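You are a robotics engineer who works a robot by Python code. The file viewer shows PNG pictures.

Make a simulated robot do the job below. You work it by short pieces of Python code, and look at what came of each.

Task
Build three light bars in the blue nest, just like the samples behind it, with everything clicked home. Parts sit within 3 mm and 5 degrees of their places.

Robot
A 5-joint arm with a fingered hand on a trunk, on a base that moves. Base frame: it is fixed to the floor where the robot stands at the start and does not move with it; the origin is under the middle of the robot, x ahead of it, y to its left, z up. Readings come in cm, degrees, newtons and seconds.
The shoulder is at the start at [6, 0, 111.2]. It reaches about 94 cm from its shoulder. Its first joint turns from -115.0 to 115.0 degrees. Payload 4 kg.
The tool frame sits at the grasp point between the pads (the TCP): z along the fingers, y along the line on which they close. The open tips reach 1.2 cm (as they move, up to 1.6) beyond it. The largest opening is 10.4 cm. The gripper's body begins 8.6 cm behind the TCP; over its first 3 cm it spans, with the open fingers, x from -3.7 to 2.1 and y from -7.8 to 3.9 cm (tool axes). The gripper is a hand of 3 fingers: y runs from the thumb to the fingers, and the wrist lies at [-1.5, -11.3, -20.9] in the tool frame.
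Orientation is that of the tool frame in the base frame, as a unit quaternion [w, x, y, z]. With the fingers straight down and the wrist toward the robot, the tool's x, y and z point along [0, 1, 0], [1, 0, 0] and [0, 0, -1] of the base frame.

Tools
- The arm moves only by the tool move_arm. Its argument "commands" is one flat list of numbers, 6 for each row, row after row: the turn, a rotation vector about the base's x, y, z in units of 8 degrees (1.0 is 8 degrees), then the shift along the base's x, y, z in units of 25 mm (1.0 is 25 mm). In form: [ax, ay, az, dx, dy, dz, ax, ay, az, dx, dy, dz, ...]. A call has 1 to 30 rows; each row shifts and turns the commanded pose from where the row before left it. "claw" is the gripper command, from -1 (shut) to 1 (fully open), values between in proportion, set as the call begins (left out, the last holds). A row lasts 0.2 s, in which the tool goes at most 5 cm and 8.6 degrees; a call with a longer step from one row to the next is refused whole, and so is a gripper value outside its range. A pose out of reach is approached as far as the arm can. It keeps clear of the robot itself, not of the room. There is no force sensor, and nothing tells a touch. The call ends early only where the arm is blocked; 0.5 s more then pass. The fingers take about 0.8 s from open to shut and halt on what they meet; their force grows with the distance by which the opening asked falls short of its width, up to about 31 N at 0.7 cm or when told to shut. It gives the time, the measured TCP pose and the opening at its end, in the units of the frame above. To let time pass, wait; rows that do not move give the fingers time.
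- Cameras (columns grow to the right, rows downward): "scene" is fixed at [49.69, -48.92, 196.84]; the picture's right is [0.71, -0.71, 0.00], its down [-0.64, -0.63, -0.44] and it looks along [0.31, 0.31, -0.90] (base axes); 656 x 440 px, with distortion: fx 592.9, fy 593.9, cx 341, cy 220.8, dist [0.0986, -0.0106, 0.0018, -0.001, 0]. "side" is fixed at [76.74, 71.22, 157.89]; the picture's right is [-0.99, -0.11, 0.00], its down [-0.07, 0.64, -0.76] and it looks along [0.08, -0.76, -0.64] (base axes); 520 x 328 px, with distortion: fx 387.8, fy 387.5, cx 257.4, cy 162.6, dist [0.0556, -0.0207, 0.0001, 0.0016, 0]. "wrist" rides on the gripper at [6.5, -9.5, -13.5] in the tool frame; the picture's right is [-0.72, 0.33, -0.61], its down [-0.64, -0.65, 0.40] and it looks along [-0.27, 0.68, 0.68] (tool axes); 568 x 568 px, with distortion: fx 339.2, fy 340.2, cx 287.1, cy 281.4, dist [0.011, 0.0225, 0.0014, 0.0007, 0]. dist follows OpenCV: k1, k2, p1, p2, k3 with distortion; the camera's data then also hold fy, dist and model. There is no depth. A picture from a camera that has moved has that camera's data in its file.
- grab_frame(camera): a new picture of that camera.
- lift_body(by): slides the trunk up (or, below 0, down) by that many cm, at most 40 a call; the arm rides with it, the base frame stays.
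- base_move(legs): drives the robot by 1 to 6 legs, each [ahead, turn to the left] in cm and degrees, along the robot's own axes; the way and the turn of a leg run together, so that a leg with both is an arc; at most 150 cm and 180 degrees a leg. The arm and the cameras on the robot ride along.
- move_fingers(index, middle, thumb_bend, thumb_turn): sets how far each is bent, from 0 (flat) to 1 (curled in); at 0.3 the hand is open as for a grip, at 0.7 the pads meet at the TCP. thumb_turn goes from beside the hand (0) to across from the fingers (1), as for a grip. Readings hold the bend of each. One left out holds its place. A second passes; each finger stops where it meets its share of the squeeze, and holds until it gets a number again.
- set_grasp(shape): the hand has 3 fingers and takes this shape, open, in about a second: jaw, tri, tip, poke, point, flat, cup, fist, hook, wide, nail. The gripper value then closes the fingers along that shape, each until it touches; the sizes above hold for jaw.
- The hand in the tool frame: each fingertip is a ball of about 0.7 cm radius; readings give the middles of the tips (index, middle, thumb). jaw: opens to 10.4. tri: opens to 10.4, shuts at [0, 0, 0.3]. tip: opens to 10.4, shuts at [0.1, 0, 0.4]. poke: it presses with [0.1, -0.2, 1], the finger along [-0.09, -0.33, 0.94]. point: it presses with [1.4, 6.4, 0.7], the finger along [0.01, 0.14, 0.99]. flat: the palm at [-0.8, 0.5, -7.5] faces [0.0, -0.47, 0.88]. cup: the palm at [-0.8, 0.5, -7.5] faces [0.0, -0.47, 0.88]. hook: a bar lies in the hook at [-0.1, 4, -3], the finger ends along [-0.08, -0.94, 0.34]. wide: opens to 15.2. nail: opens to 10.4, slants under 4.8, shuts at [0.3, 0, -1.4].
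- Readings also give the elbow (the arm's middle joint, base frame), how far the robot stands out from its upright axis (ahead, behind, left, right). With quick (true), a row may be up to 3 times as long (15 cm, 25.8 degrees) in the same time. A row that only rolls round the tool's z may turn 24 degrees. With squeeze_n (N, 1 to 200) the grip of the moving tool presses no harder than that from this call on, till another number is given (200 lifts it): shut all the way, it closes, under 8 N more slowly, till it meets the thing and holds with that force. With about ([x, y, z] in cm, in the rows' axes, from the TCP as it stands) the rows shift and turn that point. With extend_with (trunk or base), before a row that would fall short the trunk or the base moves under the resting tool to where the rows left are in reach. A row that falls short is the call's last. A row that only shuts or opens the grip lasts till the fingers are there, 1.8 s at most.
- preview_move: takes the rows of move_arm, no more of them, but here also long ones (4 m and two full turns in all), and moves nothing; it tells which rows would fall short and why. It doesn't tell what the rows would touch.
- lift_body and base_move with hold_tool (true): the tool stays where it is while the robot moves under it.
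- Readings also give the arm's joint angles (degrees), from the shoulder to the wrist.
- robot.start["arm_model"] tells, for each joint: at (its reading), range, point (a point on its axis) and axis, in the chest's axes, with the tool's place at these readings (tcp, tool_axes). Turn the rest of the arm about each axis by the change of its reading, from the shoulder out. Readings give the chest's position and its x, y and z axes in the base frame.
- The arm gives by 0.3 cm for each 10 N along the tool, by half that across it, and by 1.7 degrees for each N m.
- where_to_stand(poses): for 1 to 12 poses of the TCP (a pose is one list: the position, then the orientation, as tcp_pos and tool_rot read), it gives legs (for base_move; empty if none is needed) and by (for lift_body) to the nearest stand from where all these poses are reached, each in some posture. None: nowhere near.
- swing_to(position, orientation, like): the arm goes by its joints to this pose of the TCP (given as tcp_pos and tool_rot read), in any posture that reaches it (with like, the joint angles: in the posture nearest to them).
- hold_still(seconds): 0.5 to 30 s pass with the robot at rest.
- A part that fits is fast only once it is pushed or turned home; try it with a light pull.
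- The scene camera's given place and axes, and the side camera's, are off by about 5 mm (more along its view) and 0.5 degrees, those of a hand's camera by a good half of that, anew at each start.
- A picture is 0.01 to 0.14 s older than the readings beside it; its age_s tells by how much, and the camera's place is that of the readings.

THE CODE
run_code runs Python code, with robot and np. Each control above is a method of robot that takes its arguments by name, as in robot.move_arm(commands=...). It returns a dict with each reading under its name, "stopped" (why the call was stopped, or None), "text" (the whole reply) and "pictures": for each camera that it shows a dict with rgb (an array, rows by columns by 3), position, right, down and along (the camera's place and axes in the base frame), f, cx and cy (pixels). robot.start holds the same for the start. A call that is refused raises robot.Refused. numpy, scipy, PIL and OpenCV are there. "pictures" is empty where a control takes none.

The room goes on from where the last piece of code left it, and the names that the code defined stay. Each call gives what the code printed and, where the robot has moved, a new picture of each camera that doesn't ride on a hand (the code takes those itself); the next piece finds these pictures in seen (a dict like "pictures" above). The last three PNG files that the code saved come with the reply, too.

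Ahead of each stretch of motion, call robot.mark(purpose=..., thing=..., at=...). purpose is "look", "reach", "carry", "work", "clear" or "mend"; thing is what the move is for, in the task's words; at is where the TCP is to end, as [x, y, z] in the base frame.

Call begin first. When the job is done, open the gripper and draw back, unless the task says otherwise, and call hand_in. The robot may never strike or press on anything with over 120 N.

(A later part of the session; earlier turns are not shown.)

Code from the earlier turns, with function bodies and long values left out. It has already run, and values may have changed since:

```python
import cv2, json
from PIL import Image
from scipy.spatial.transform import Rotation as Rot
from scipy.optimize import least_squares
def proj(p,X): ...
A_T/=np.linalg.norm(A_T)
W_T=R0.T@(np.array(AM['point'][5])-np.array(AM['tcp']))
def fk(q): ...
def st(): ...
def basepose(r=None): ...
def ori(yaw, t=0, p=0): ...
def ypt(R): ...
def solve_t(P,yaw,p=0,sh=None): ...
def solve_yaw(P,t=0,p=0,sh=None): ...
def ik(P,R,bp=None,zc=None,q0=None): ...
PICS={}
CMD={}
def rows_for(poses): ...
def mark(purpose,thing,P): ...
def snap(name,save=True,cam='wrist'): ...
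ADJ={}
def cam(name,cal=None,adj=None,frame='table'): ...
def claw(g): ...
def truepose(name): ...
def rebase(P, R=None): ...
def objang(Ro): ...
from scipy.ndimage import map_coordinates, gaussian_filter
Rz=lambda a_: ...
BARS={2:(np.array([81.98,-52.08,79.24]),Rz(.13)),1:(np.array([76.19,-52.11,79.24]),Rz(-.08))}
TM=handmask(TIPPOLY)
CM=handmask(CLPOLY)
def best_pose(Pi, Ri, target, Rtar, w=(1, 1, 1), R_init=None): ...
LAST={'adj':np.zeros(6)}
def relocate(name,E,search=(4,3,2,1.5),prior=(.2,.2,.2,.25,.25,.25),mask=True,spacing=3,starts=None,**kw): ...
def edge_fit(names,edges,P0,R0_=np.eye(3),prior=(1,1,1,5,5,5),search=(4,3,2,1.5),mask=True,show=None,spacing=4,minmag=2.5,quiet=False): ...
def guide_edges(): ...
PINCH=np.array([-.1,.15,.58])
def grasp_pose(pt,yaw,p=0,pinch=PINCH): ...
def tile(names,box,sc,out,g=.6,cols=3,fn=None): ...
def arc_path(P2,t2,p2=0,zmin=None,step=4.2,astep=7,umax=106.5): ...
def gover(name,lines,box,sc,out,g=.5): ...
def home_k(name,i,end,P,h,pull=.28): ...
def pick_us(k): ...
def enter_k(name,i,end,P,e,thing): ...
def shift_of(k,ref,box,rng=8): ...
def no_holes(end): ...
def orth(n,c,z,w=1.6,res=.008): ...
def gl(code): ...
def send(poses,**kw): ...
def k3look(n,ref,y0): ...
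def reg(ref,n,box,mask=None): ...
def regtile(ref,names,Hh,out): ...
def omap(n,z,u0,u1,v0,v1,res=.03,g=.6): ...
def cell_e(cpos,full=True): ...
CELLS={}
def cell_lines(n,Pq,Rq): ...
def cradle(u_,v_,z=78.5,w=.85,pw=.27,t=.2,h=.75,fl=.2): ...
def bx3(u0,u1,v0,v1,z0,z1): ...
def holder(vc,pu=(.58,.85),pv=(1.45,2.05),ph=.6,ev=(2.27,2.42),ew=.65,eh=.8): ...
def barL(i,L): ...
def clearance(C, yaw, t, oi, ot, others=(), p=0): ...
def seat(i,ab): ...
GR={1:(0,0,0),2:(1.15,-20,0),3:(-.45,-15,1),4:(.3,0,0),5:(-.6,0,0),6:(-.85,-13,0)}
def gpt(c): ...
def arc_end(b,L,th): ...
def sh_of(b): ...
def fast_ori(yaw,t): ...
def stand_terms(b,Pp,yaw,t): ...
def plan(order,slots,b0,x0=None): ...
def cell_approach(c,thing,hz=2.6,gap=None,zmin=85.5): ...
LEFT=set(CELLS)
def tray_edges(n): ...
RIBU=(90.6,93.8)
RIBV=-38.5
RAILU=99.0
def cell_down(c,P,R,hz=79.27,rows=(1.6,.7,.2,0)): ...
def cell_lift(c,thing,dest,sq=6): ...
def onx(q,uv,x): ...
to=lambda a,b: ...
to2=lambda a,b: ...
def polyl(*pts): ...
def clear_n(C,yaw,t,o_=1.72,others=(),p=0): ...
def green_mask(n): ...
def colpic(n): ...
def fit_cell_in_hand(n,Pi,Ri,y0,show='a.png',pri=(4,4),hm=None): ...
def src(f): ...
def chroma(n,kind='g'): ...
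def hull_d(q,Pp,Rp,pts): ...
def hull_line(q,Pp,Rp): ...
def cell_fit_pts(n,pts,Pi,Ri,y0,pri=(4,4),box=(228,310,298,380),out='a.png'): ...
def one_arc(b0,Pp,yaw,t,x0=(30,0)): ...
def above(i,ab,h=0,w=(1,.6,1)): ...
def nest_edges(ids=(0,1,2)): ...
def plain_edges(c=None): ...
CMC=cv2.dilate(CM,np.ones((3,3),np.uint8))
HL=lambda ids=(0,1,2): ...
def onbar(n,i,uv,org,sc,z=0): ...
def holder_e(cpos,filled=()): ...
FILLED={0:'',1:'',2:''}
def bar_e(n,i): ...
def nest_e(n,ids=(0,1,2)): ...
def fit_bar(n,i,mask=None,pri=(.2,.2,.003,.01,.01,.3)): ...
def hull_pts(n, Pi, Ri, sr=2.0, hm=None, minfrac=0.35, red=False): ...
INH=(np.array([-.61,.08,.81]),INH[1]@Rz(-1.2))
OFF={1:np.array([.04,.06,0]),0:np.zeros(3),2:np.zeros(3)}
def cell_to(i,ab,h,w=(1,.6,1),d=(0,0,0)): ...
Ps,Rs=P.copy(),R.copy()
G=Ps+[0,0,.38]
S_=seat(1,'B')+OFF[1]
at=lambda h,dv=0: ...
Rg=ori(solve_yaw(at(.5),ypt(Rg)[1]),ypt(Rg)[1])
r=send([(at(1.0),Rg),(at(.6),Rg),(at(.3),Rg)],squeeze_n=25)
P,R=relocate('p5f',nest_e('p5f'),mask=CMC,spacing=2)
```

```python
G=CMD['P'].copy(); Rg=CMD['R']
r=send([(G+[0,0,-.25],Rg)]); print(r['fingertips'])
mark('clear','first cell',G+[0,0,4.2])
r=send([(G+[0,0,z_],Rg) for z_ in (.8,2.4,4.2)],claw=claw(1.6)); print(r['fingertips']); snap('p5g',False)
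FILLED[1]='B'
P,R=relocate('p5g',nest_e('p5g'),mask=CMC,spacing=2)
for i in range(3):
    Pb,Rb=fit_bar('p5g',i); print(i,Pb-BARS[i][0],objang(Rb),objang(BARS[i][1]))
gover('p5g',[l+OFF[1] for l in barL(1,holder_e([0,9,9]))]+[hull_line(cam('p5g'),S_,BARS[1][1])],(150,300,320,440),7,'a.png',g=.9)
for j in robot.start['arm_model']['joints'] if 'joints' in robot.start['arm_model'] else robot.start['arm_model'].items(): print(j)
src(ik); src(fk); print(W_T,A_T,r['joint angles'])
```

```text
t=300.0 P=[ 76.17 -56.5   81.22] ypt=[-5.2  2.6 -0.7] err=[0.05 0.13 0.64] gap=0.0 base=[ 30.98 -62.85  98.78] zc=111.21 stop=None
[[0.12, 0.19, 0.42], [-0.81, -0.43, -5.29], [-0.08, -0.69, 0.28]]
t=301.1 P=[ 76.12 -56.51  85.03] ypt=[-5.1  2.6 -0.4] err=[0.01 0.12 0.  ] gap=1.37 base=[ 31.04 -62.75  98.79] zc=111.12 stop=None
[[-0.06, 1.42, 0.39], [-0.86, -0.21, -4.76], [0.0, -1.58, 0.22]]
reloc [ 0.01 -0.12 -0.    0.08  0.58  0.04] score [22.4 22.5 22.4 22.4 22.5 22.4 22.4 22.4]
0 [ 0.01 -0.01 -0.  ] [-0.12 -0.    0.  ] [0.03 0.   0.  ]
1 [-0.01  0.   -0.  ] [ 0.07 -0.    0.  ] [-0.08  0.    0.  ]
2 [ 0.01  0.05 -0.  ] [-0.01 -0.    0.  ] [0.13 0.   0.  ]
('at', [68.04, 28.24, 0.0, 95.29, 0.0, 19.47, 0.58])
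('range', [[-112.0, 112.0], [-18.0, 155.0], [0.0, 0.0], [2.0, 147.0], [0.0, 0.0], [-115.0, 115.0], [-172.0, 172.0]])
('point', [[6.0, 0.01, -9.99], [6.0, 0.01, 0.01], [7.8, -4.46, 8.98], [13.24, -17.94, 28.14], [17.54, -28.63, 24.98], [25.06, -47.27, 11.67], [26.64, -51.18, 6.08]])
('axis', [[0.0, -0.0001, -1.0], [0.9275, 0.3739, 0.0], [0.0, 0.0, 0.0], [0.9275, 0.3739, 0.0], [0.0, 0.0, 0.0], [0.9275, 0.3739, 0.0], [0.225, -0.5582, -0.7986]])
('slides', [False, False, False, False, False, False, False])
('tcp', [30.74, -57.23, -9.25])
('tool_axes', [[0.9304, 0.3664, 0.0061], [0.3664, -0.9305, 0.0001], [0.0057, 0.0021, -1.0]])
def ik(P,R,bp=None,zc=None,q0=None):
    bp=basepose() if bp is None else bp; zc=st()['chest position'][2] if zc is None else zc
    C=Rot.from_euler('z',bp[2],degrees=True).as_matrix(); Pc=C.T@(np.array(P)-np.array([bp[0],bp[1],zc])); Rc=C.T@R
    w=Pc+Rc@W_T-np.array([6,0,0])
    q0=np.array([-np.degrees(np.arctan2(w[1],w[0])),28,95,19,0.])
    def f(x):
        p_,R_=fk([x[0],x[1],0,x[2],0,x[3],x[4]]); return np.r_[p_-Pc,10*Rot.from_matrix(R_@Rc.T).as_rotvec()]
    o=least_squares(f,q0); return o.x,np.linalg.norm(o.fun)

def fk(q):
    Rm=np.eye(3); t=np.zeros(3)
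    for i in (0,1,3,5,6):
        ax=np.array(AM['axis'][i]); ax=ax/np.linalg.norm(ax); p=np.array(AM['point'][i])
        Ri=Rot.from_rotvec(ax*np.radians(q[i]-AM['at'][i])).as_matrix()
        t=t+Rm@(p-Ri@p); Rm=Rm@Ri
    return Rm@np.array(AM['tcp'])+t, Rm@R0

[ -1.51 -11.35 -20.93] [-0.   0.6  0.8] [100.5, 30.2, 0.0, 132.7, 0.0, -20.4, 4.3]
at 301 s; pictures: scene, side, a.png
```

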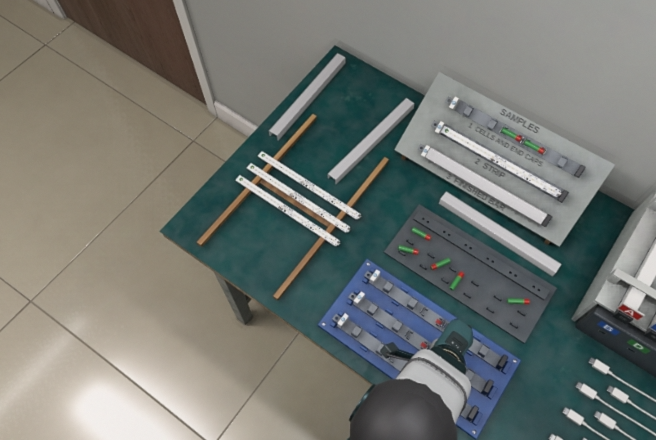

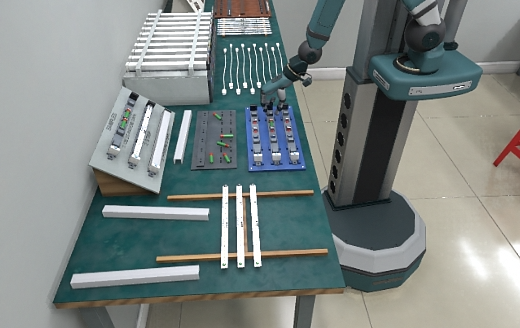

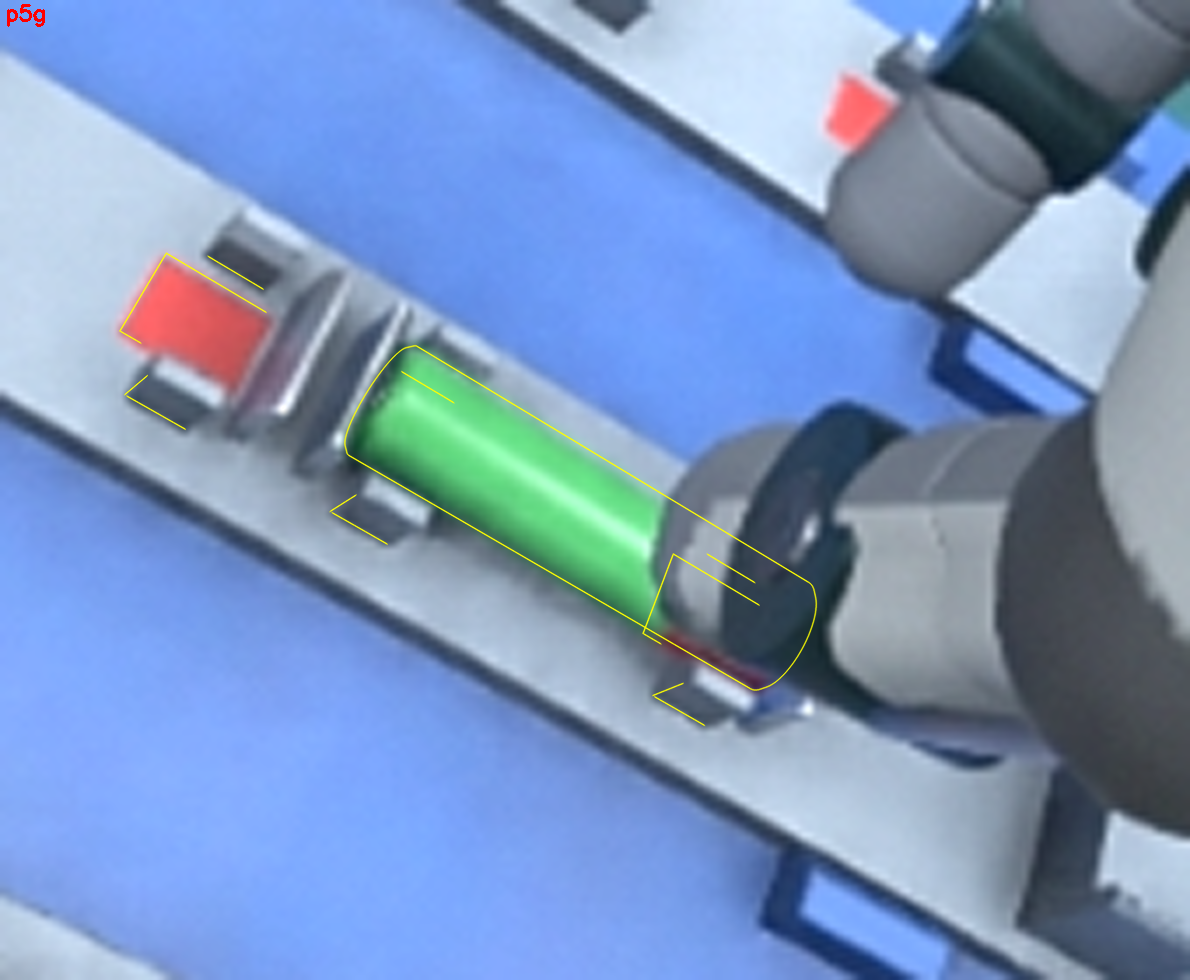

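```python
import itertools,time
b0=basepose(); t0=time.time(); res=[]
SL=[(1,'A'),(0,'A'),(2,'A'),(2,'B')]
for order in itertools.permutations((1,2,3,6)):
    asg={3:(0,'B'),1:(1,'A'),6:(0,'A'),2:(2,'A'),4:(2,'B')}; o_=list(order)+[4]
    c_,out=plan(o_,[asg[c] for c in o_],b0); res.append((c_,out))
    if time.time()-t0>100: break
res.sort(key=lambda x:x[0])
for c_,out in res[:3]:
    print(round(c_,1))
    for o in out: print('  ',o)
print(time.time()-t0)
```

```text
26.4
   (3, (0, 'B'), np.float64(-11.6), [-26.0, -2.0, 37.0, -6.0], [34.6, -88.7, 96.8], [32.1, -52.2, 91.1])
   (1, (1, 'A'), np.float64(3.8), [-5.0, -5.0, -6.0, -2.0], [31.9, -57.3, 86.3], [31.5, -63.1, 84.6])
   (6, (0, 'A'), np.float64(-3.7), [-25.0, 8.0, 34.0, 5.0], [30.8, -88.6, 92.2], [28.0, -54.7, 97.2])
   (2, (2, 'A'), np.float64(12.4), [-12.0, -3.0, -8.0, 2.0], [29.1, -66.8, 93.7], [29.8, -75.1, 95.3])
   (4, (2, 'B'), np.float64(-37.2), [-45.0, 17.0, 92.0, -45.0], [40.5, -118.6, 112.5], [40.6, -28.6, 67.4])
26.5
   (6, (0, 'A'), np.float64(-2.3), [-27.0, 4.0, 34.0, 0.0], [36.1, -89.5, 102.6], [28.5, -56.1, 102.9])
   (1, (1, 'A'), np.float64(4.2), [-3.0, -5.0, -5.0, -4.0], [29.0, -58.6, 97.9], [29.5, -63.9, 93.9])
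   (3, (0, 'B'), np.float64(-11.7), [-26.0, 0.0, 39.0, -3.0], [31.4, -90.3, 94.2], [29.6, -51.4, 91.0])
   (2, (2, 'A'), np.float64(14.4), [-18.0, -1.0, -8.0, 6.0], [29.8, -69.5, 90.2], [30.2, -77.6, 95.7])
   (4, (2, 'B'), np.float64(-37.2), [-43.0, 17.0, 92.0, -45.0], [40.5, -118.6, 112.5], [40.6, -28.6, 67.4])
26.6
   (3, (0, 'B'), np.float64(-12.4), [-25.0, -2.0, 36.0, -6.0], [34.3, -87.4, 96.4], [32.3, -51.7, 90.1])
   (2, (2, 'A'), np.float64(5.2), [-3.0, -6.0, -10.0, -2.0], [32.1, -55.1, 84.0], [30.9, -65.4, 82.1])
   (6, (0, 'A'), np.float64(-3.4), [-24.0, 8.0, 34.0, 5.0], [29.3, -89.4, 90.3], [27.7, -55.0, 94.9])
   (1, (1, 'A'), np.float64(12.5), [-18.0, -2.0, -1.0, 3.0], [28.9, -72.7, 92.9], [29.0, -73.8, 96.4])
   (4, (2, 'B'), np.float64(-37.2), [-46.0, 16.0, 92.0, -45.0], [40.5, -118.6, 112.5], [40.6, -28.6, 67.4])
11.455047607421875
at 301 s; pictures: none, as the robot has not moved
```

```python
for s_ in (0,.3,.5,.7):
    GR[1]=(s_,0,0); Cp,yw=gpt(1)
    for du in (-.3,-.45,-.6):
        C_=Cp+[du,0,-.12]; t_=solve_t(C_,yw,-4); print(s_,du,round(t_,1),clearance(C_,yw,t_,1.5,1.5,others=(2,3),p=-4).round(2))
print(solve_t(seat(1,'A')+[0,-.5,.8],0,-4),solve_t(seat(0,'A')+[0,-.5,.8],0,-4),solve_t(seat(2,'A')+[0,-.5,.8],0,-4))
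for sk in (-20,-10,0):
    GR[2]=(1.15,sk,0); Cp,yw=gpt(2); t_=solve_t(Cp,yw,-4); print('c2',sk,round(t_,1),clearance(Cp-[0,0,.12],yw,t_,1.5,1.5,others=(3,),p=-4).round(2))
GR[2]=(1.15,-20,0); print(RAILU,RIBU,RIBV)
omap if False else None
tile(['b5m'],(30,100,230,340),5,'a.png',g=.8,cols=1,fn=lambda k:tray_edges(k))
```

```text
0 -0.3 8.0 [-0.02  0.04]
0 -0.45 8.0 [ 0.09 -0.07]
0 -0.6 8.0 [ 0.2  -0.18]
0.3 -0.3 7.8 [-0.03  0.24]
0.3 -0.45 7.8 [0.08 0.14]
0.3 -0.6 7.8 [0.19 0.05]
0.5 -0.3 7.6 [-0.04  0.39]
0.5 -0.45 7.6 [0.07 0.3 ]
0.5 -0.6 7.7 [0.18 0.23]
0.7 -0.3 7.5 [-0.05  0.55]
0.7 -0.45 7.5 [0.06 0.47]
0.7 -0.6 7.5 [0.17 0.41]
3.3745698201425203 3.863087061656784 3.0553299379445735
c2 -20 11.6 [0.2  0.11]
c2 -10 3.2 [-0.09  0.38]
c2 0 -5.0 [-0.45  0.65]
99.0 (90.6, 93.8) -38.5
at 301 s; pictures: a.png
```

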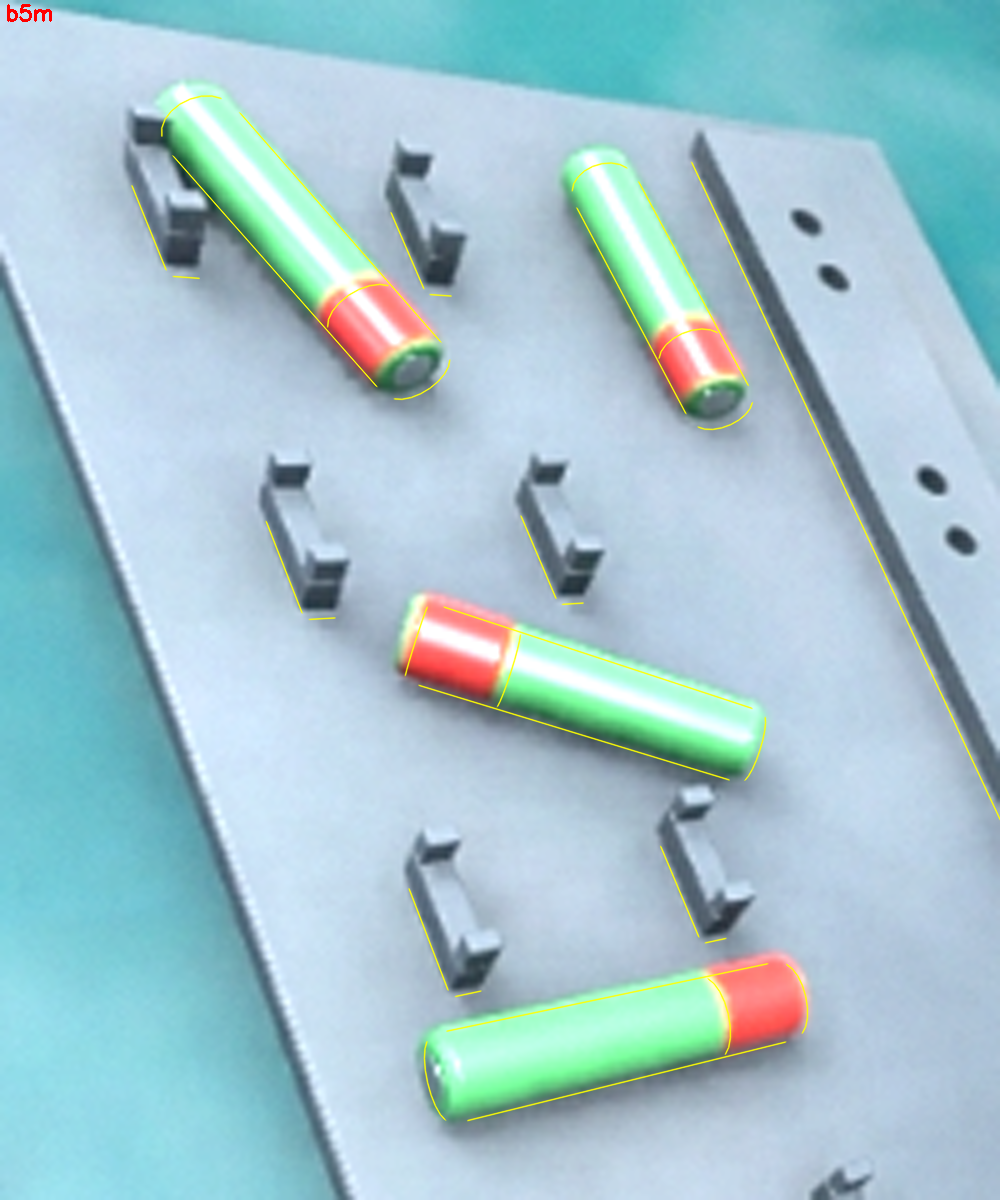

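```python
PP=-4.
GR[1]=(.5,3,0)
def cell_approach(c,thing,hz=2.4,gap=None,zmin=85.0,du=0):
    Cp,yw=gpt(c); Cp=Cp+Rz(yw)@[du,0,0]; G,Rg=grasp_pose(Cp+[0,0,hz],yw,PP); mark('reach',thing,G-[0,0,hz])
    ps=arc_path(G+[0,0,1.3],ypt(Rg)[1],PP,zmin=zmin,step=4.2,astep=7.5); ps=ps+[(G+[0,0,.3],Rg),(G,Rg)]
    pv=robot.preview_move(commands=rows_for(ps))['text']; assert pv.startswith('every'),pv
    r=send(ps,**({} if gap is None else dict(claw=claw(gap)))); print(len(ps),r['fingertips'],r['joint angles'])
    n='b%da'%c; snap(n,False); return cell_look(c,n)
def cell_look(c,n,box=(120,220,340,460)):
    P,R=relocate(n,tray_edges(n),mask=TM,spacing=1.5,prior=(.3,.3,.3,.15,.15,.15))
    Pq,Rq=edge_fit(n,cell_e,np.r_[CELLS[c][:2],79.03],Rz(CELLS[c][2]),prior=(.4,.4,.02,.1,.05,3),mask=TM,spacing=1.5,search=(3,2,1.5))
    print('cell moved',Pq[:2]-CELLS[c][:2],objang(Rq)[0]-CELLS[c][2]); gover(n,tray_edges(n),box,5,'a.png',g=.8); return P,R
P,R=cell_approach(1,'second cell',du=-.25)
```

```text
t=303.3 P=[ 96.47 -39.95  82.37] ypt=[ 6.9  5.1 -3.9] err=[-0.06  0.07  0.1 ] gap=1.37 base=[ 31.03 -62.75  98.79] zc=111.12 stop=None
10 [[-0.06, 1.42, 0.39], [-0.86, -0.21, -4.76], [0.0, -1.58, 0.22]] [86.1, 55.4, 0.0, 85.4, 0.0, -2.1, 7.8]
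reloc [0.01 0.16 0.06 0.12 0.71 0.02] score [18.2 18.  18.2 18.2]
fit [ 96.88 -39.38  79.03] angles [ 3.81 -0.    0.  ] n 39 med 0.06 sd [0.02 0.01 0.02 0.1  0.05 0.51]
cell moved [-0.06  0.14] 0.11813032478565733
at 303 s; pictures: scene, side, a.png
```

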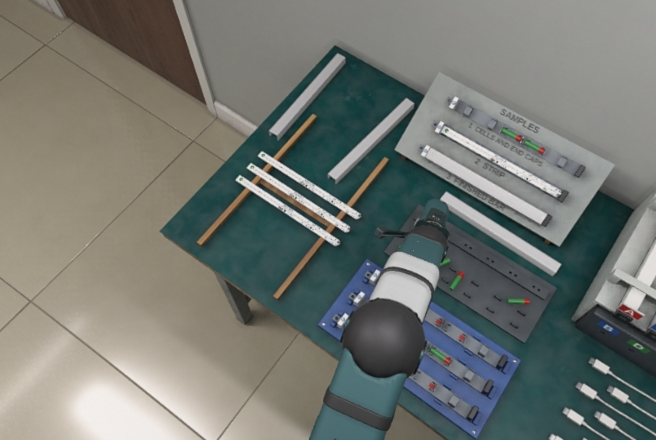

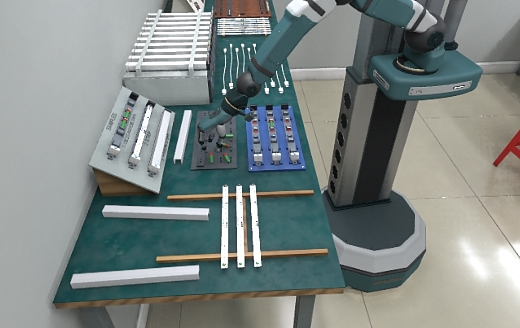

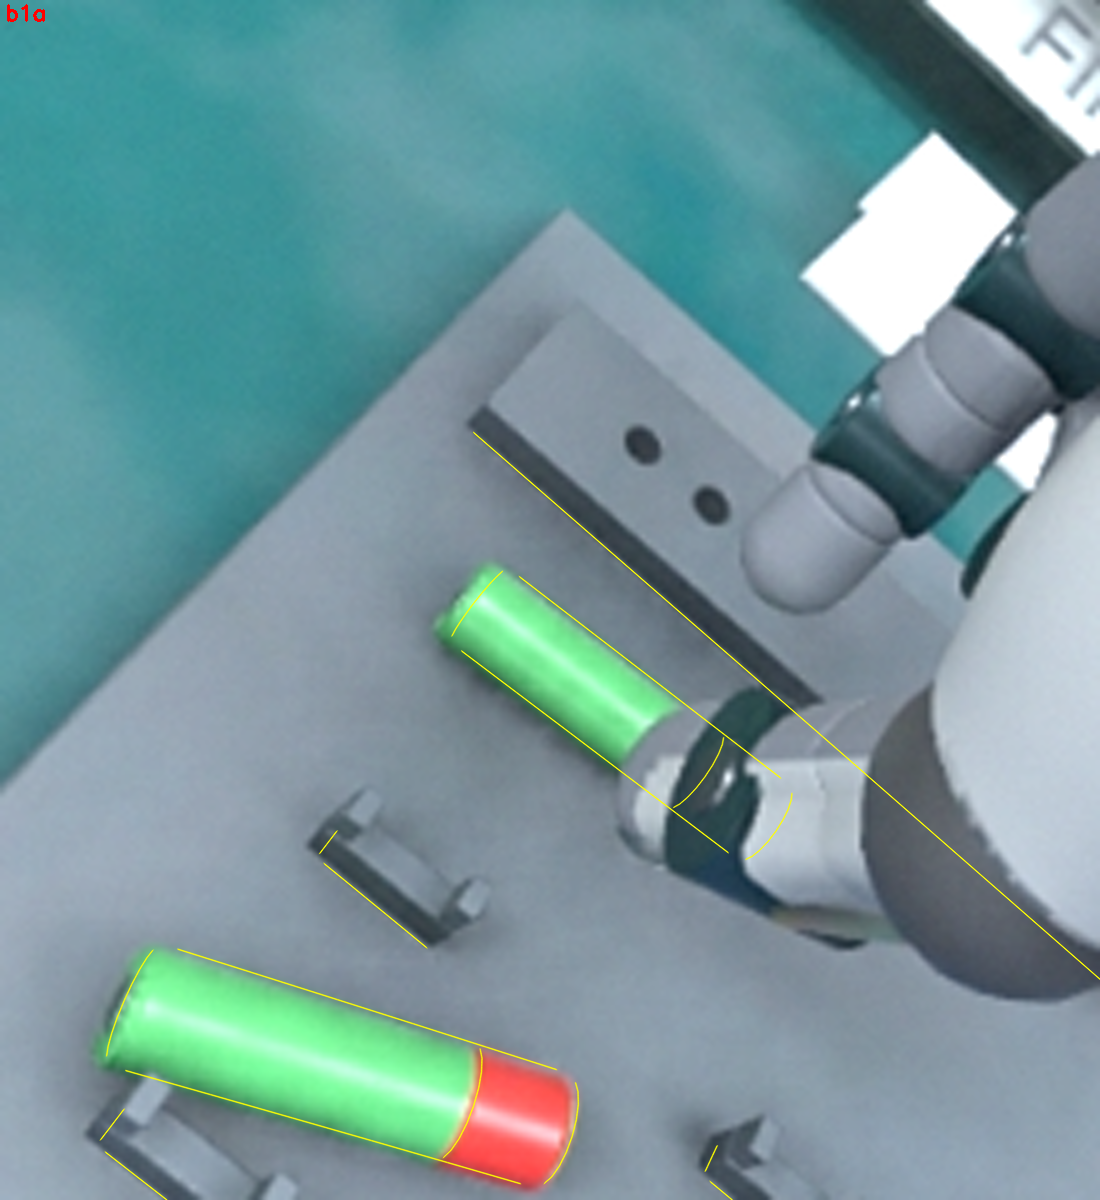

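```python
CELLS[1]=np.array([96.88,-39.4,3.8])
def cell_down(c,P,R,hz=78.87,du=(0,0),rows=(1.7,.9,.35,0)):
    rebase(P,R); Cp,yw=gpt(c); Cp[2]=hz; ex=Rz(yw)@[1,0,0]; G,Rg=grasp_pose(Cp+ex*du[1],yw,PP)
    ps=[(G+[0,0,z_]+ex*(du[0]-du[1])*np.clip((z_-.25)/.65,0,1),Rg) for z_ in rows]; ps=[(p,ori(solve_yaw(p,ypt(Rg)[1],PP),ypt(Rg)[1],PP)) for p,_ in ps]
    r=send(ps); n='b%db'%c; snap(n,False)
    LEFT.discard(c); P,R=relocate(n,tray_edges(n),mask=TM,spacing=1.5,prior=(.3,.3,.3,.1,.1,.1),starts=[LAST['adj'],np.zeros(6)]); LEFT.add(c)
    Pq,Rq=edge_fit(n,cell_e,np.r_[CELLS[c][:2],79.03],Rz(CELLS[c][2]),prior=(.4,.4,.02,.1,.05,3),mask=TM,spacing=1.5,search=(6,3,2,1.5))
    e=P+R@PINCH-Cp; print('pinch err',e,'cell in tool',R.T@(Pq-P),r['fingertips']); gover(n,tray_edges(n)+cell_lines(n,Pq,Rq),(150,240,340,430),5,'a.png',g=.8); return P,R,Pq,Rq
P,R,Pq,Rq=cell_down(1,P,R,du=(-.25,-.45))
```

```text
t=304.4 P=[ 96.33 -39.87  79.9 ] ypt=[ 7.   5.1 -4.9] err=[0.06 0.06 0.46] gap=1.39 base=[ 30.9  -62.8   98.78] zc=111.26 stop=None
reloc [-0.07  0.09  0.05  0.09  0.77  0.02] score [16.4 16.2]
fit [ 96.82 -39.34  79.03] angles [ 4.51 -0.    0.  ] n 68 med 0.14 sd [0.02 0.01 0.02 0.1  0.05 0.29]
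pinch err [-0.41  0.03  0.47] cell in tool [0.36 0.51 0.96] [[-0.06, 1.42, 0.39], [-0.86, -0.21, -4.76], [0.0, -1.58, 0.22]]
at 304 s; pictures: scene, side, a.png
```

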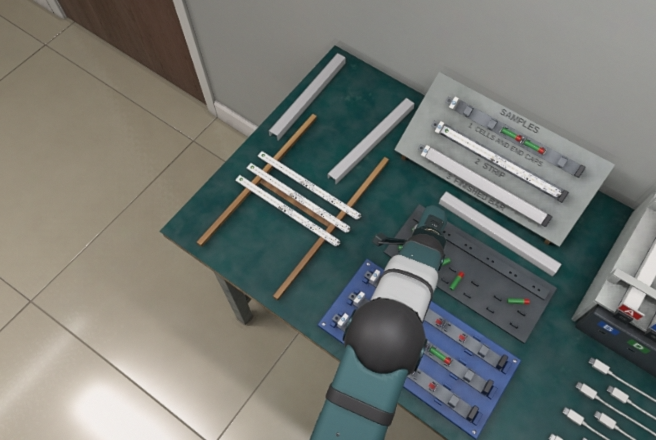

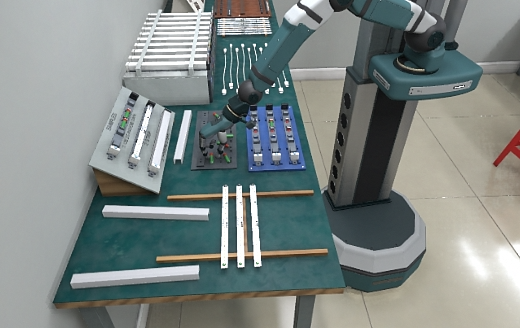

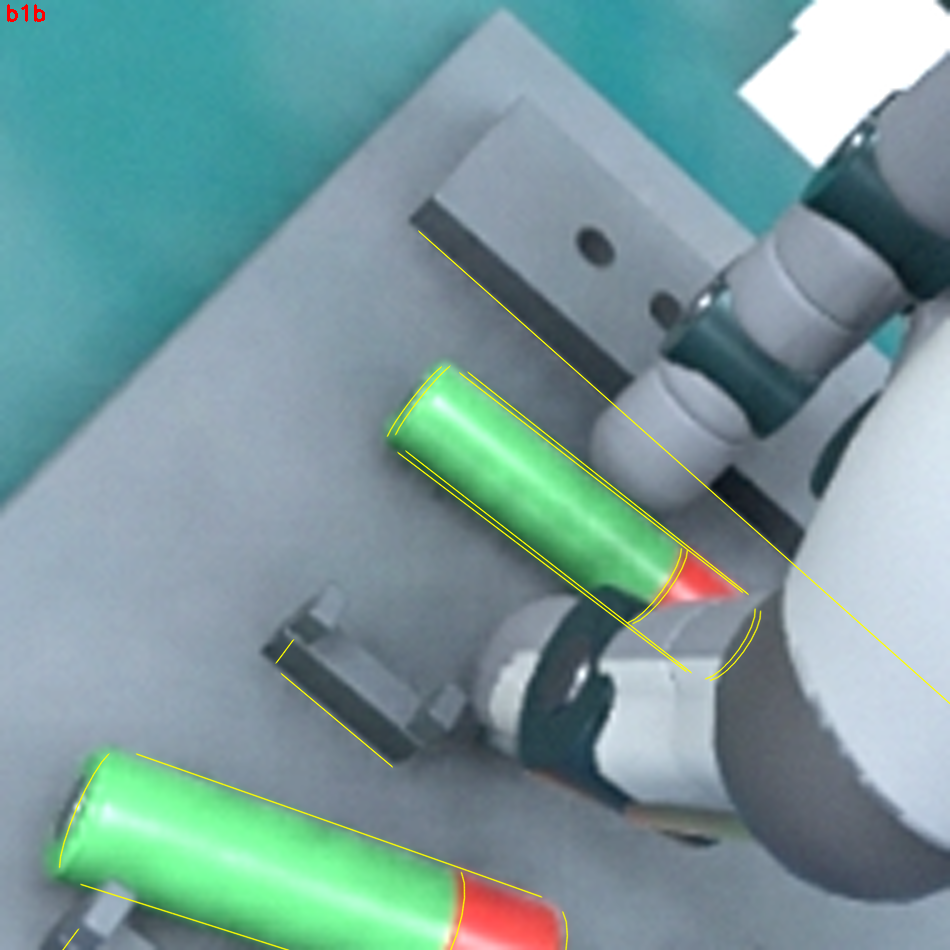

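```python
PP=0.
Cp,yw=gpt(1); Cp[2]=78.95; G,Rg=grasp_pose(Cp+[-.47,0,0],yw,PP); print(G-CMD['P'],ypt(Rg))
r=send([(G+[0,0,.25],Rg),(G,Rg)]); snap('b1c',False); n='b1c'; c=1
LEFT.discard(c); P,R=relocate(n,tray_edges(n),mask=TM,spacing=1.5,prior=(.3,.3,.3,.1,.1,.1),starts=[LAST['adj'],np.zeros(6)]); LEFT.add(c)
Pq,Rq=edge_fit(n,cell_e,np.r_[CELLS[c][:2],79.03]-[.2,0,0],Rz(CELLS[c][2]),prior=(.4,.4,.02,.1,.05,3),mask=TM,spacing=1.5,search=(6,3,2,1.5))
print('pinch',P+R@PINCH,'cell in tool',R.T@(Pq-P),r['fingertips']); gover(n,tray_edges(n)+cell_lines(n,Pq,Rq),(150,240,340,430),5,'a.png',g=.8)
```

```text
[0.02 0.06 0.09] [6.8  4.51 0.  ]
t=305.3 P=[ 96.22 -39.91  79.72] ypt=[ 6.8  4.8 -1.1] err=[-0.06 -0.05  0.18] gap=1.47 base=[ 30.97 -62.74  98.78] zc=111.24 stop=None
reloc [-0.25  0.11 -0.11  0.09  0.83  0.06] score [17.4 17. ]
fit [ 96.71 -39.35  79.03] angles [ 3.9 -0.   0. ] n 67 med 0.21 sd [0.02 0.01 0.02 0.1  0.05 0.31]
pinch [ 96.48 -39.81  79.19] cell in tool [0.32 0.43 0.78] [[0.03, 1.44, 0.39], [-0.86, -0.21, -4.76], [-0.13, -1.46, 0.29]]
at 305 s; pictures: scene, side, a.png
```

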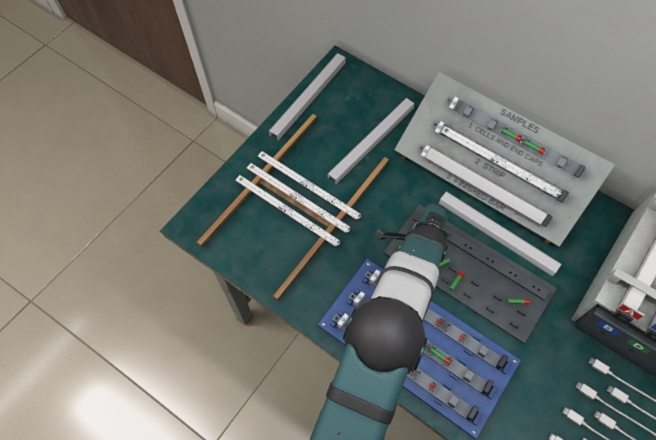

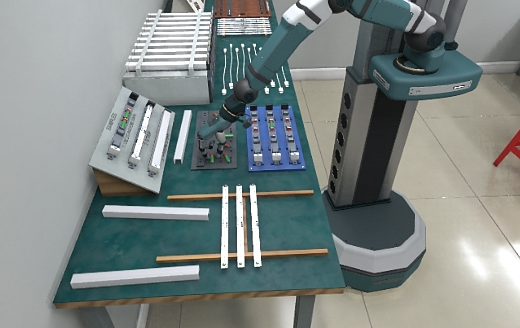

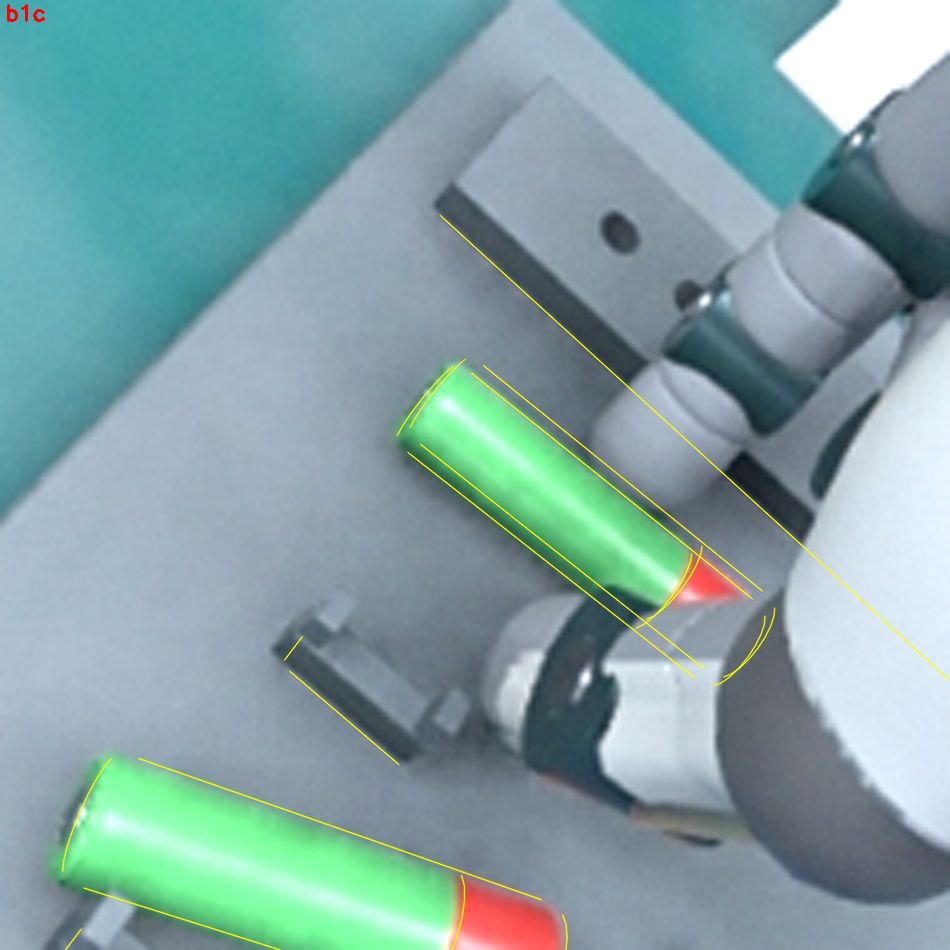

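```python
def cell_lift(c,thing,dest,sq=4,top=3.4):
    G,Rg=CMD['P'].copy(),CMD['R']
    r=send([(G,Rg)],claw=-1,squeeze_n=sq); print(r['fingertips']); snap('b%dg'%c,False)
    f_=np.array(r['fingertips']); assert f_[0,1]-f_[2,1]>1.7
    mark('carry',thing,dest)
    ps=[G+[0,0,z_] for z_ in (.15,.35,.7,1.3,2.2,top)]
    r=send([(p,Rg) for p in ps]); f_=np.array(r['fingertips']); print(f_,'apart',f_[0,1]-f_[2,1])
    snap('b%dh'%c,False); tile(['b%dg'%c,'b%dh'%c],(200,280,330,400),5,'a.png',cols=2); return r
r=cell_lift(1,'second cell',seat(1,'A')+[0,-.5,.8])
```

```text
t=306.0 P=[ 96.3  -39.81  79.83] ypt=[ 6.8  4.8 -1. ] err=[0.01 0.05 0.29] gap=0.02 base=[ 30.96 -62.79  98.79] zc=111.09 stop=None
[[0.14, 0.91, 0.52], [-0.86, -0.21, -4.76], [-0.02, -1.26, 0.41]]
t=307.6 P=[ 96.38 -40.02  82.79] ypt=[ 6.8  4.6 -1.1] err=[ 0.09 -0.16 -0.15] gap=0.32 base=[ 31.08 -62.77  98.78] zc=111.23 stop=None
[[ 0.09  0.8   0.39]
 [-0.91 -0.26 -5.46]
 [ 0.01 -1.21  0.26]] apart 2.01
at 308 s; pictures: scene, side, a.png
```

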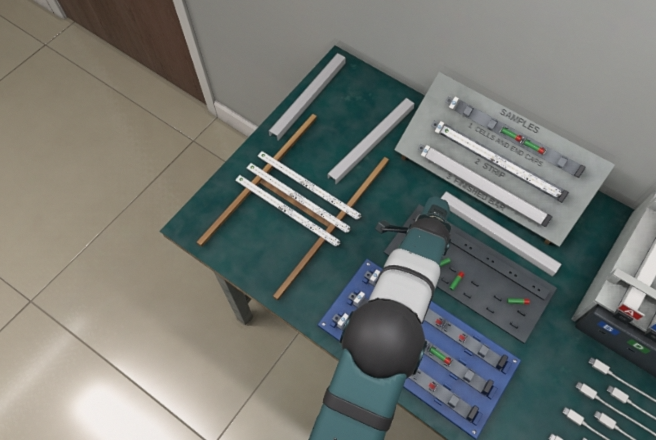

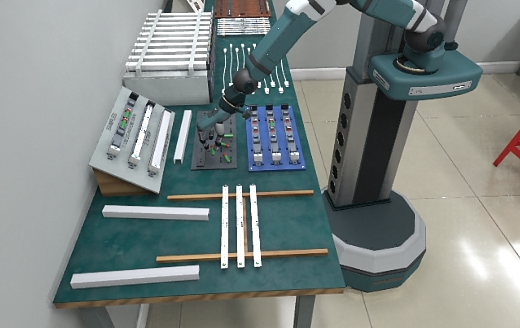

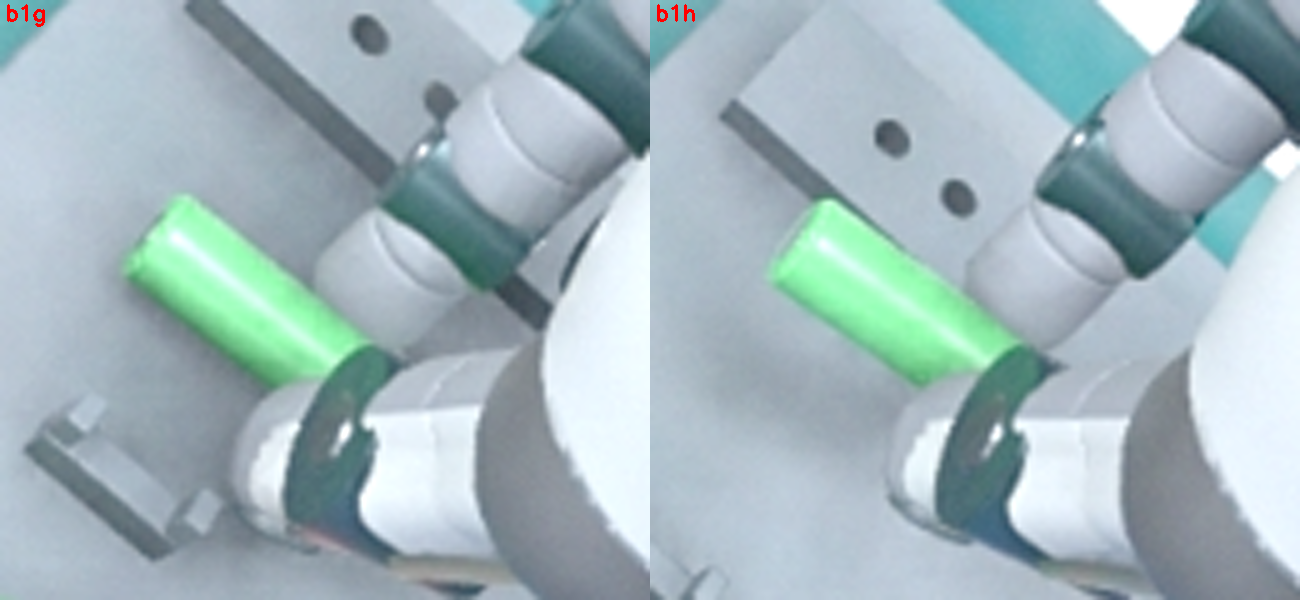

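```python
def hull_pts(n,Pi,Ri,sr=2.0,hm=None):
    P_,R_=truepose(n); q=cam(n); uv=proj(q,hull_line(q,P_+R_@Pi,R_@Ri)); hm=CM if hm is None else hm
    ax=np.diff(proj(q,[P_+R_@Pi,P_+R_@(Pi+Ri[:,1])]),axis=0)[0]; ax/=np.linalg.norm(ax)
    S=np.r_[0,np.cumsum(np.linalg.norm(np.diff(uv,axis=0),axis=1))]; ss=np.arange(0,S[-1],1.); at=lambda s:np.c_[np.interp(s%S[-1],S,uv[:,0]),np.interp(s%S[-1],S,uv[:,1])]
    U=at(ss); tg=at(ss+.7)-at(ss-.7); tg/=np.linalg.norm(tg,axis=1,keepdims=True); N=np.c_[tg[:,1],-tg[:,0]]; N*=np.sign(((U-uv.mean(0))*N).sum(1))[:,None]
    hmd=cv2.dilate(hm,np.ones((3,3),np.uint8)); ok=hmd[np.round(U[:,1]).astype(int),np.round(U[:,0]).astype(int)]==0; U,N,tg=U[ok],N[ok],tg[ok]
    im=PICS[n]['rgb'].astype(float); ts=np.arange(-sr-1.5,sr+1.51,.1); out=[]
    for u_,n_,t_ in zip(U,N,tg):
        pr=np.mean([[map_coordinates(im[...,c_],[(u_+o_*t_)[1]+ts*n_[1],(u_+o_*t_)[0]+ts*n_[0]],order=1) for c_ in range(3)] for o_ in (-.7,0,.7)],0)
        if abs(n_@ax)<.6:
            g_=np.maximum(pr[1]-.5*(pr[0]+pr[2]),pr[0]-.5*(pr[1]+pr[2]))/(pr.mean(0)+15); lo=g_[-8:].mean(); hi=g_[:25].max()
            if hi-lo<.3: continue
            j=np.where(g_>lo+.42*(hi-lo))[0][-1]
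        else:
            bg=pr[:,-6:].mean(1,keepdims=True); d=np.linalg.norm(pr-bg,axis=0); k_=np.where(d>14)[0]
            if not len(k_): continue
            k_=k_[-1]; hi=d[max(0,k_-12):k_+1].max(); j=np.where(d>.5*hi)[0][-1]
        if j<len(ts)-8: out.append(u_+n_*(ts[j]+.05))
    return np.array(out)
def cell_fit(n,Pi,Ri,y0,pri=(4,1.5),out='a.png',box=(205,295,295,375),srs=(3.5,2,1.5)):
    P_,R_=truepose(n); q=cam(n); s0=float((np.array([0,y0,.6])-Pi)@Ri[:,1])
    def pose(x):
        Rr=Ri@Rot.from_euler('zx',x[3:],degrees=True).as_matrix(); return x[:3]-Rr@[0,s0,0],Rr
    x=np.r_[Pi+Ri@[0,s0,0],0,0]
    for sr in srs:
        pts=hull_pts(n,*pose(x),sr=sr)
        def f(x):
            p,Rr=pose(x); return np.r_[hull_d(q,P_+R_@p,R_@Rr,pts)/.35,np.tile([(x[1]-y0)*100,x[3]/pri[0],x[4]/pri[1]],16)/2]
        o=least_squares(f,x,loss='cauchy',x_scale=[.1,.1,.1,1,1]); x=o.x
    p,Rr=pose(x); e=o.fun[:len(pts)]*.35
    print('n',len(pts),'res',e.mean().round(2),e.std().round(2),'pinch pt',x.round(2),'centre in hand',p.round(2),'world',P_+R_@p,objang(R_@Rr),'tool',ypt(R_))
    if out:
        gover(n,[hull_line(q,P_+R_@p,R_@Rr)],box,10,out,g=.9); im=np.array(Image.open(out))
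        for u_ in pts: cv2.circle(im,tuple(np.round((u_-box[:2]+.5)*10-.5).astype(int)),2,(255,0,0),-1)
        Image.fromarray(im).save(out)
    return p,Rr
def on_tray(c,n):
    LEFT.discard(c); P,R=relocate(n,tray_edges(n),mask=TM,spacing=1.5,prior=(.3,.3,.3,.1,.1,.1),starts=[LAST['adj'],np.zeros(6)])
    return P,R
P,R=on_tray(1,'b1g')
Pq,Rq=edge_fit('b1g',cell_e,P+R@[.35,.1,.78],Rz(4),prior=(.4,.4,.5,.1,.05,3),mask=CM,spacing=1.5,search=(4,3,2,1.5))
Ri=R.T@Rz(objang(Rq)[0])
for y0 in (-.1,0,.1): p1,R1=cell_fit('b1g',R.T@(Pq-P),Ri,y0,pri=(4,.3),out=None)
ADJ['b1h']=ADJ['b1g'].copy()
for y0 in (0,): p1,R1=cell_fit('b1h',p1,R1,y0)
print('check b5m'); cell_fit('b5m',*INH,.06,out='b.png')
```

```text
reloc [-0.08  0.01 -0.07 -0.03  0.19 -0.07] score [16.  18.8]
fit [ 97.37 -39.62  77.4 ] angles [ 2.56 -0.    0.  ] n 54 med 0.17 sd [0.1  0.02 0.15 0.1  0.05 0.58]
n 98 res -0.0 0.25 pinch pt [ 0.32 -0.1   0.69  1.5  -0.01] centre in hand [ 0.4  -0.1   0.69] world [ 96.14 -39.36  79.16] [ 4.07 -0.01  0.  ] tool [ 6.75  4.72 -0.8 ]
n 97 res 0.07 0.24 pinch pt [ 0.28 -0.    0.83  1.73  0.  ] centre in hand [0.36 0.   0.84] world [ 96.24 -39.37  79.02] [ 4.29  0.   -0.  ] tool [ 6.75  4.72 -0.8 ]
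n 97 res 0.12 0.28 pinch pt [0.25 0.1  0.97 1.94 0.01] centre in hand [0.32 0.1  0.98] world [ 96.34 -39.39  78.87] [ 4.5   0.01 -0.  ] tool [ 6.75  4.72 -0.8 ]
n 99 res -0.01 0.49 pinch pt [ 0.02 -0.    0.8   2.03  0.19] centre in hand [0.37 0.   0.83] world [ 96.28 -39.54  82.01] [ 6.49  0.04 -0.14] tool [ 6.71  4.55 -0.93]
check b5m
n 61 res -0.17 0.43 pinch pt [-0.01  0.06  0.83  1.71 -0.22] centre in hand [-0.6   0.12  0.79] world [ 94.94 -57.49  83.92] [39.96  0.06 -0.01] tool [34.68  3.96 -0.39]
at 308 s; pictures: a.png, b.png
```

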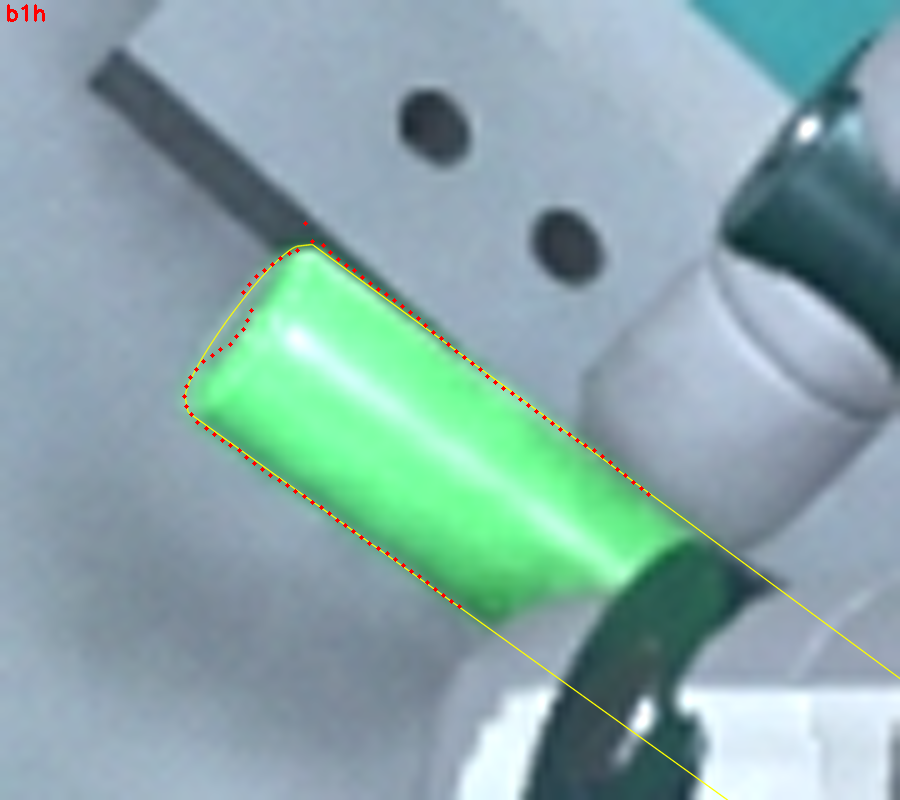

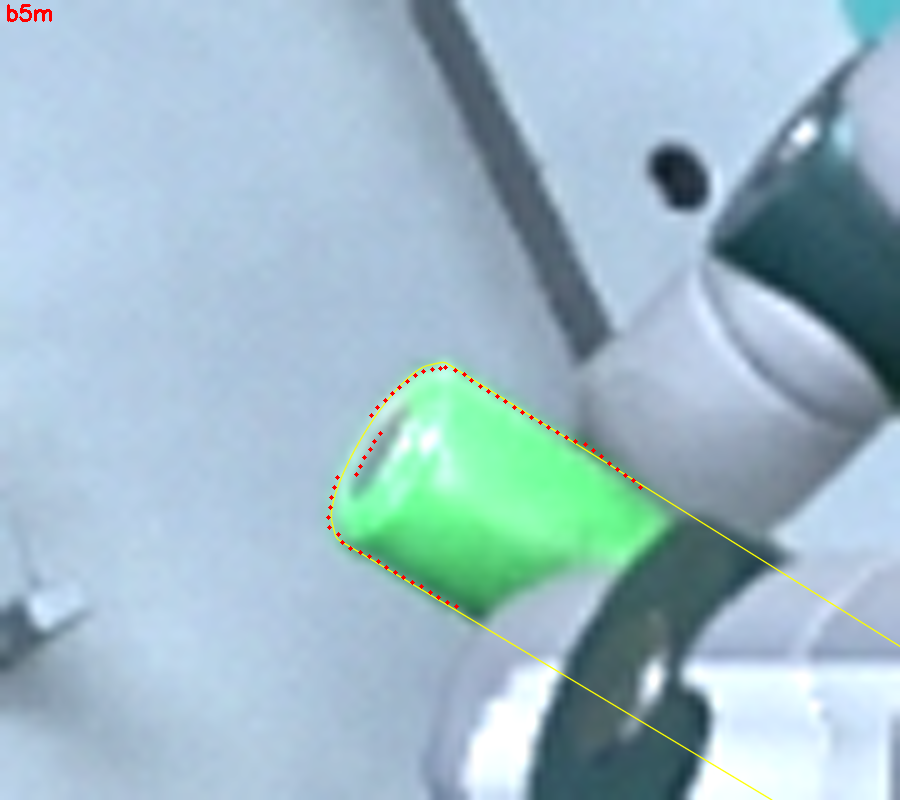

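```python
INH=(p1+[0.01,-.02,-.03],R1)
def y0_now(): f_=np.array(st()['fingertips']); return .5*(f_[0,1]+f_[2,1])+.17
def cell_check(n,i,ab,fit=True,box=(180,280,320,390)):
    global INH
    P,R=relocate(n,nest_e(n),mask=CMB,spacing=2,prior=(.2,.2,.2,.2,.2,.2))
    if fit: INH=cell_fit(n,*INH,y0_now(),out=None,pri=(2,1),srs=(2,1.5))
    print('cell - seat',P+R@INH[0]-seat(i,ab)-OFF[i],objang(R@INH[1]))
    gover(n,[l+OFF[i] for l in barL(i,holder_e([0,9,9]))]+[hull_line(cam(n),P+R@INH[0],R@INH[1]) if fit else hull_line(cam(n),seat(i,ab)+OFF[i],BARS[i][1])],box,9,'a.png',g=.9); return P,R
CMB=CMC.copy(); cv2.line(CMB,(235,325),(265,348),1,28)
def cell_carry(c,i,ab,h=1.55,zmin=84.2):
    G,Rg=best_pose(*INH,seat(i,ab)+OFF[i]+[0,0,h],BARS[i][1],w=(1,.6,1)); e=ypt(Rg)
    ps=arc_path(G+[0,0,1.5],e[1],e[2],zmin=zmin); ps=ps[:-1]+[(.5*(ps[-1][0]+ps[-2][0])-[0,0,.1],Rg),(G+[0,0,.9],Rg),(G+[0,0,.25],Rg),(G,Rg)]
    ps=[(p,ori(solve_yaw(p,ypt(R_)[1],ypt(R_)[2]),*ypt(R_)[1:])) for p,R_ in ps[:-3]]+ps[-3:]
    pv=robot.preview_move(commands=rows_for(ps))['text']; assert pv.startswith('every'),pv
    r=send(ps); print(len(ps),r['fingertips']); n='p%da'%c; snap(n,False); return cell_check(n,i,ab)
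P,R=cell_carry(1,1,'A')
```

```text
left over [-0.96 -0.19 -0.68] tool [-0.53  3.56 -0.99]
t=310.0 P=[ 76.32 -51.89  82.14] ypt=[-0.5  3.6 -1.9] err=[ 0.06 -0.14 -0.13] gap=0.32 base=[ 31.07 -62.78  98.79] zc=111.23 stop=None
10 [[0.09, 0.8, 0.39], [-0.89, -0.35, -5.49], [0.01, -1.21, 0.26]]
reloc [ 0.05 -0.01  0.    0.03  0.44  0.01] score [21.5 21.5 21.5 21.5 21.5 14.  21.5]
n 99 res -0.17 0.37 pinch pt [-0.01 -0.03  0.77  0.5  -0.66] centre in hand [ 0.38 -0.04  0.81] world [ 76.35 -51.55  81.3 ] [-0.29 -1.59 -0.7 ] tool [-0.51  3.58 -1.51]
cell - seat [ 0.09 -0.23  1.35] [-0.29 -1.59 -0.7 ]
at 310 s; pictures: scene, side, a.png
```

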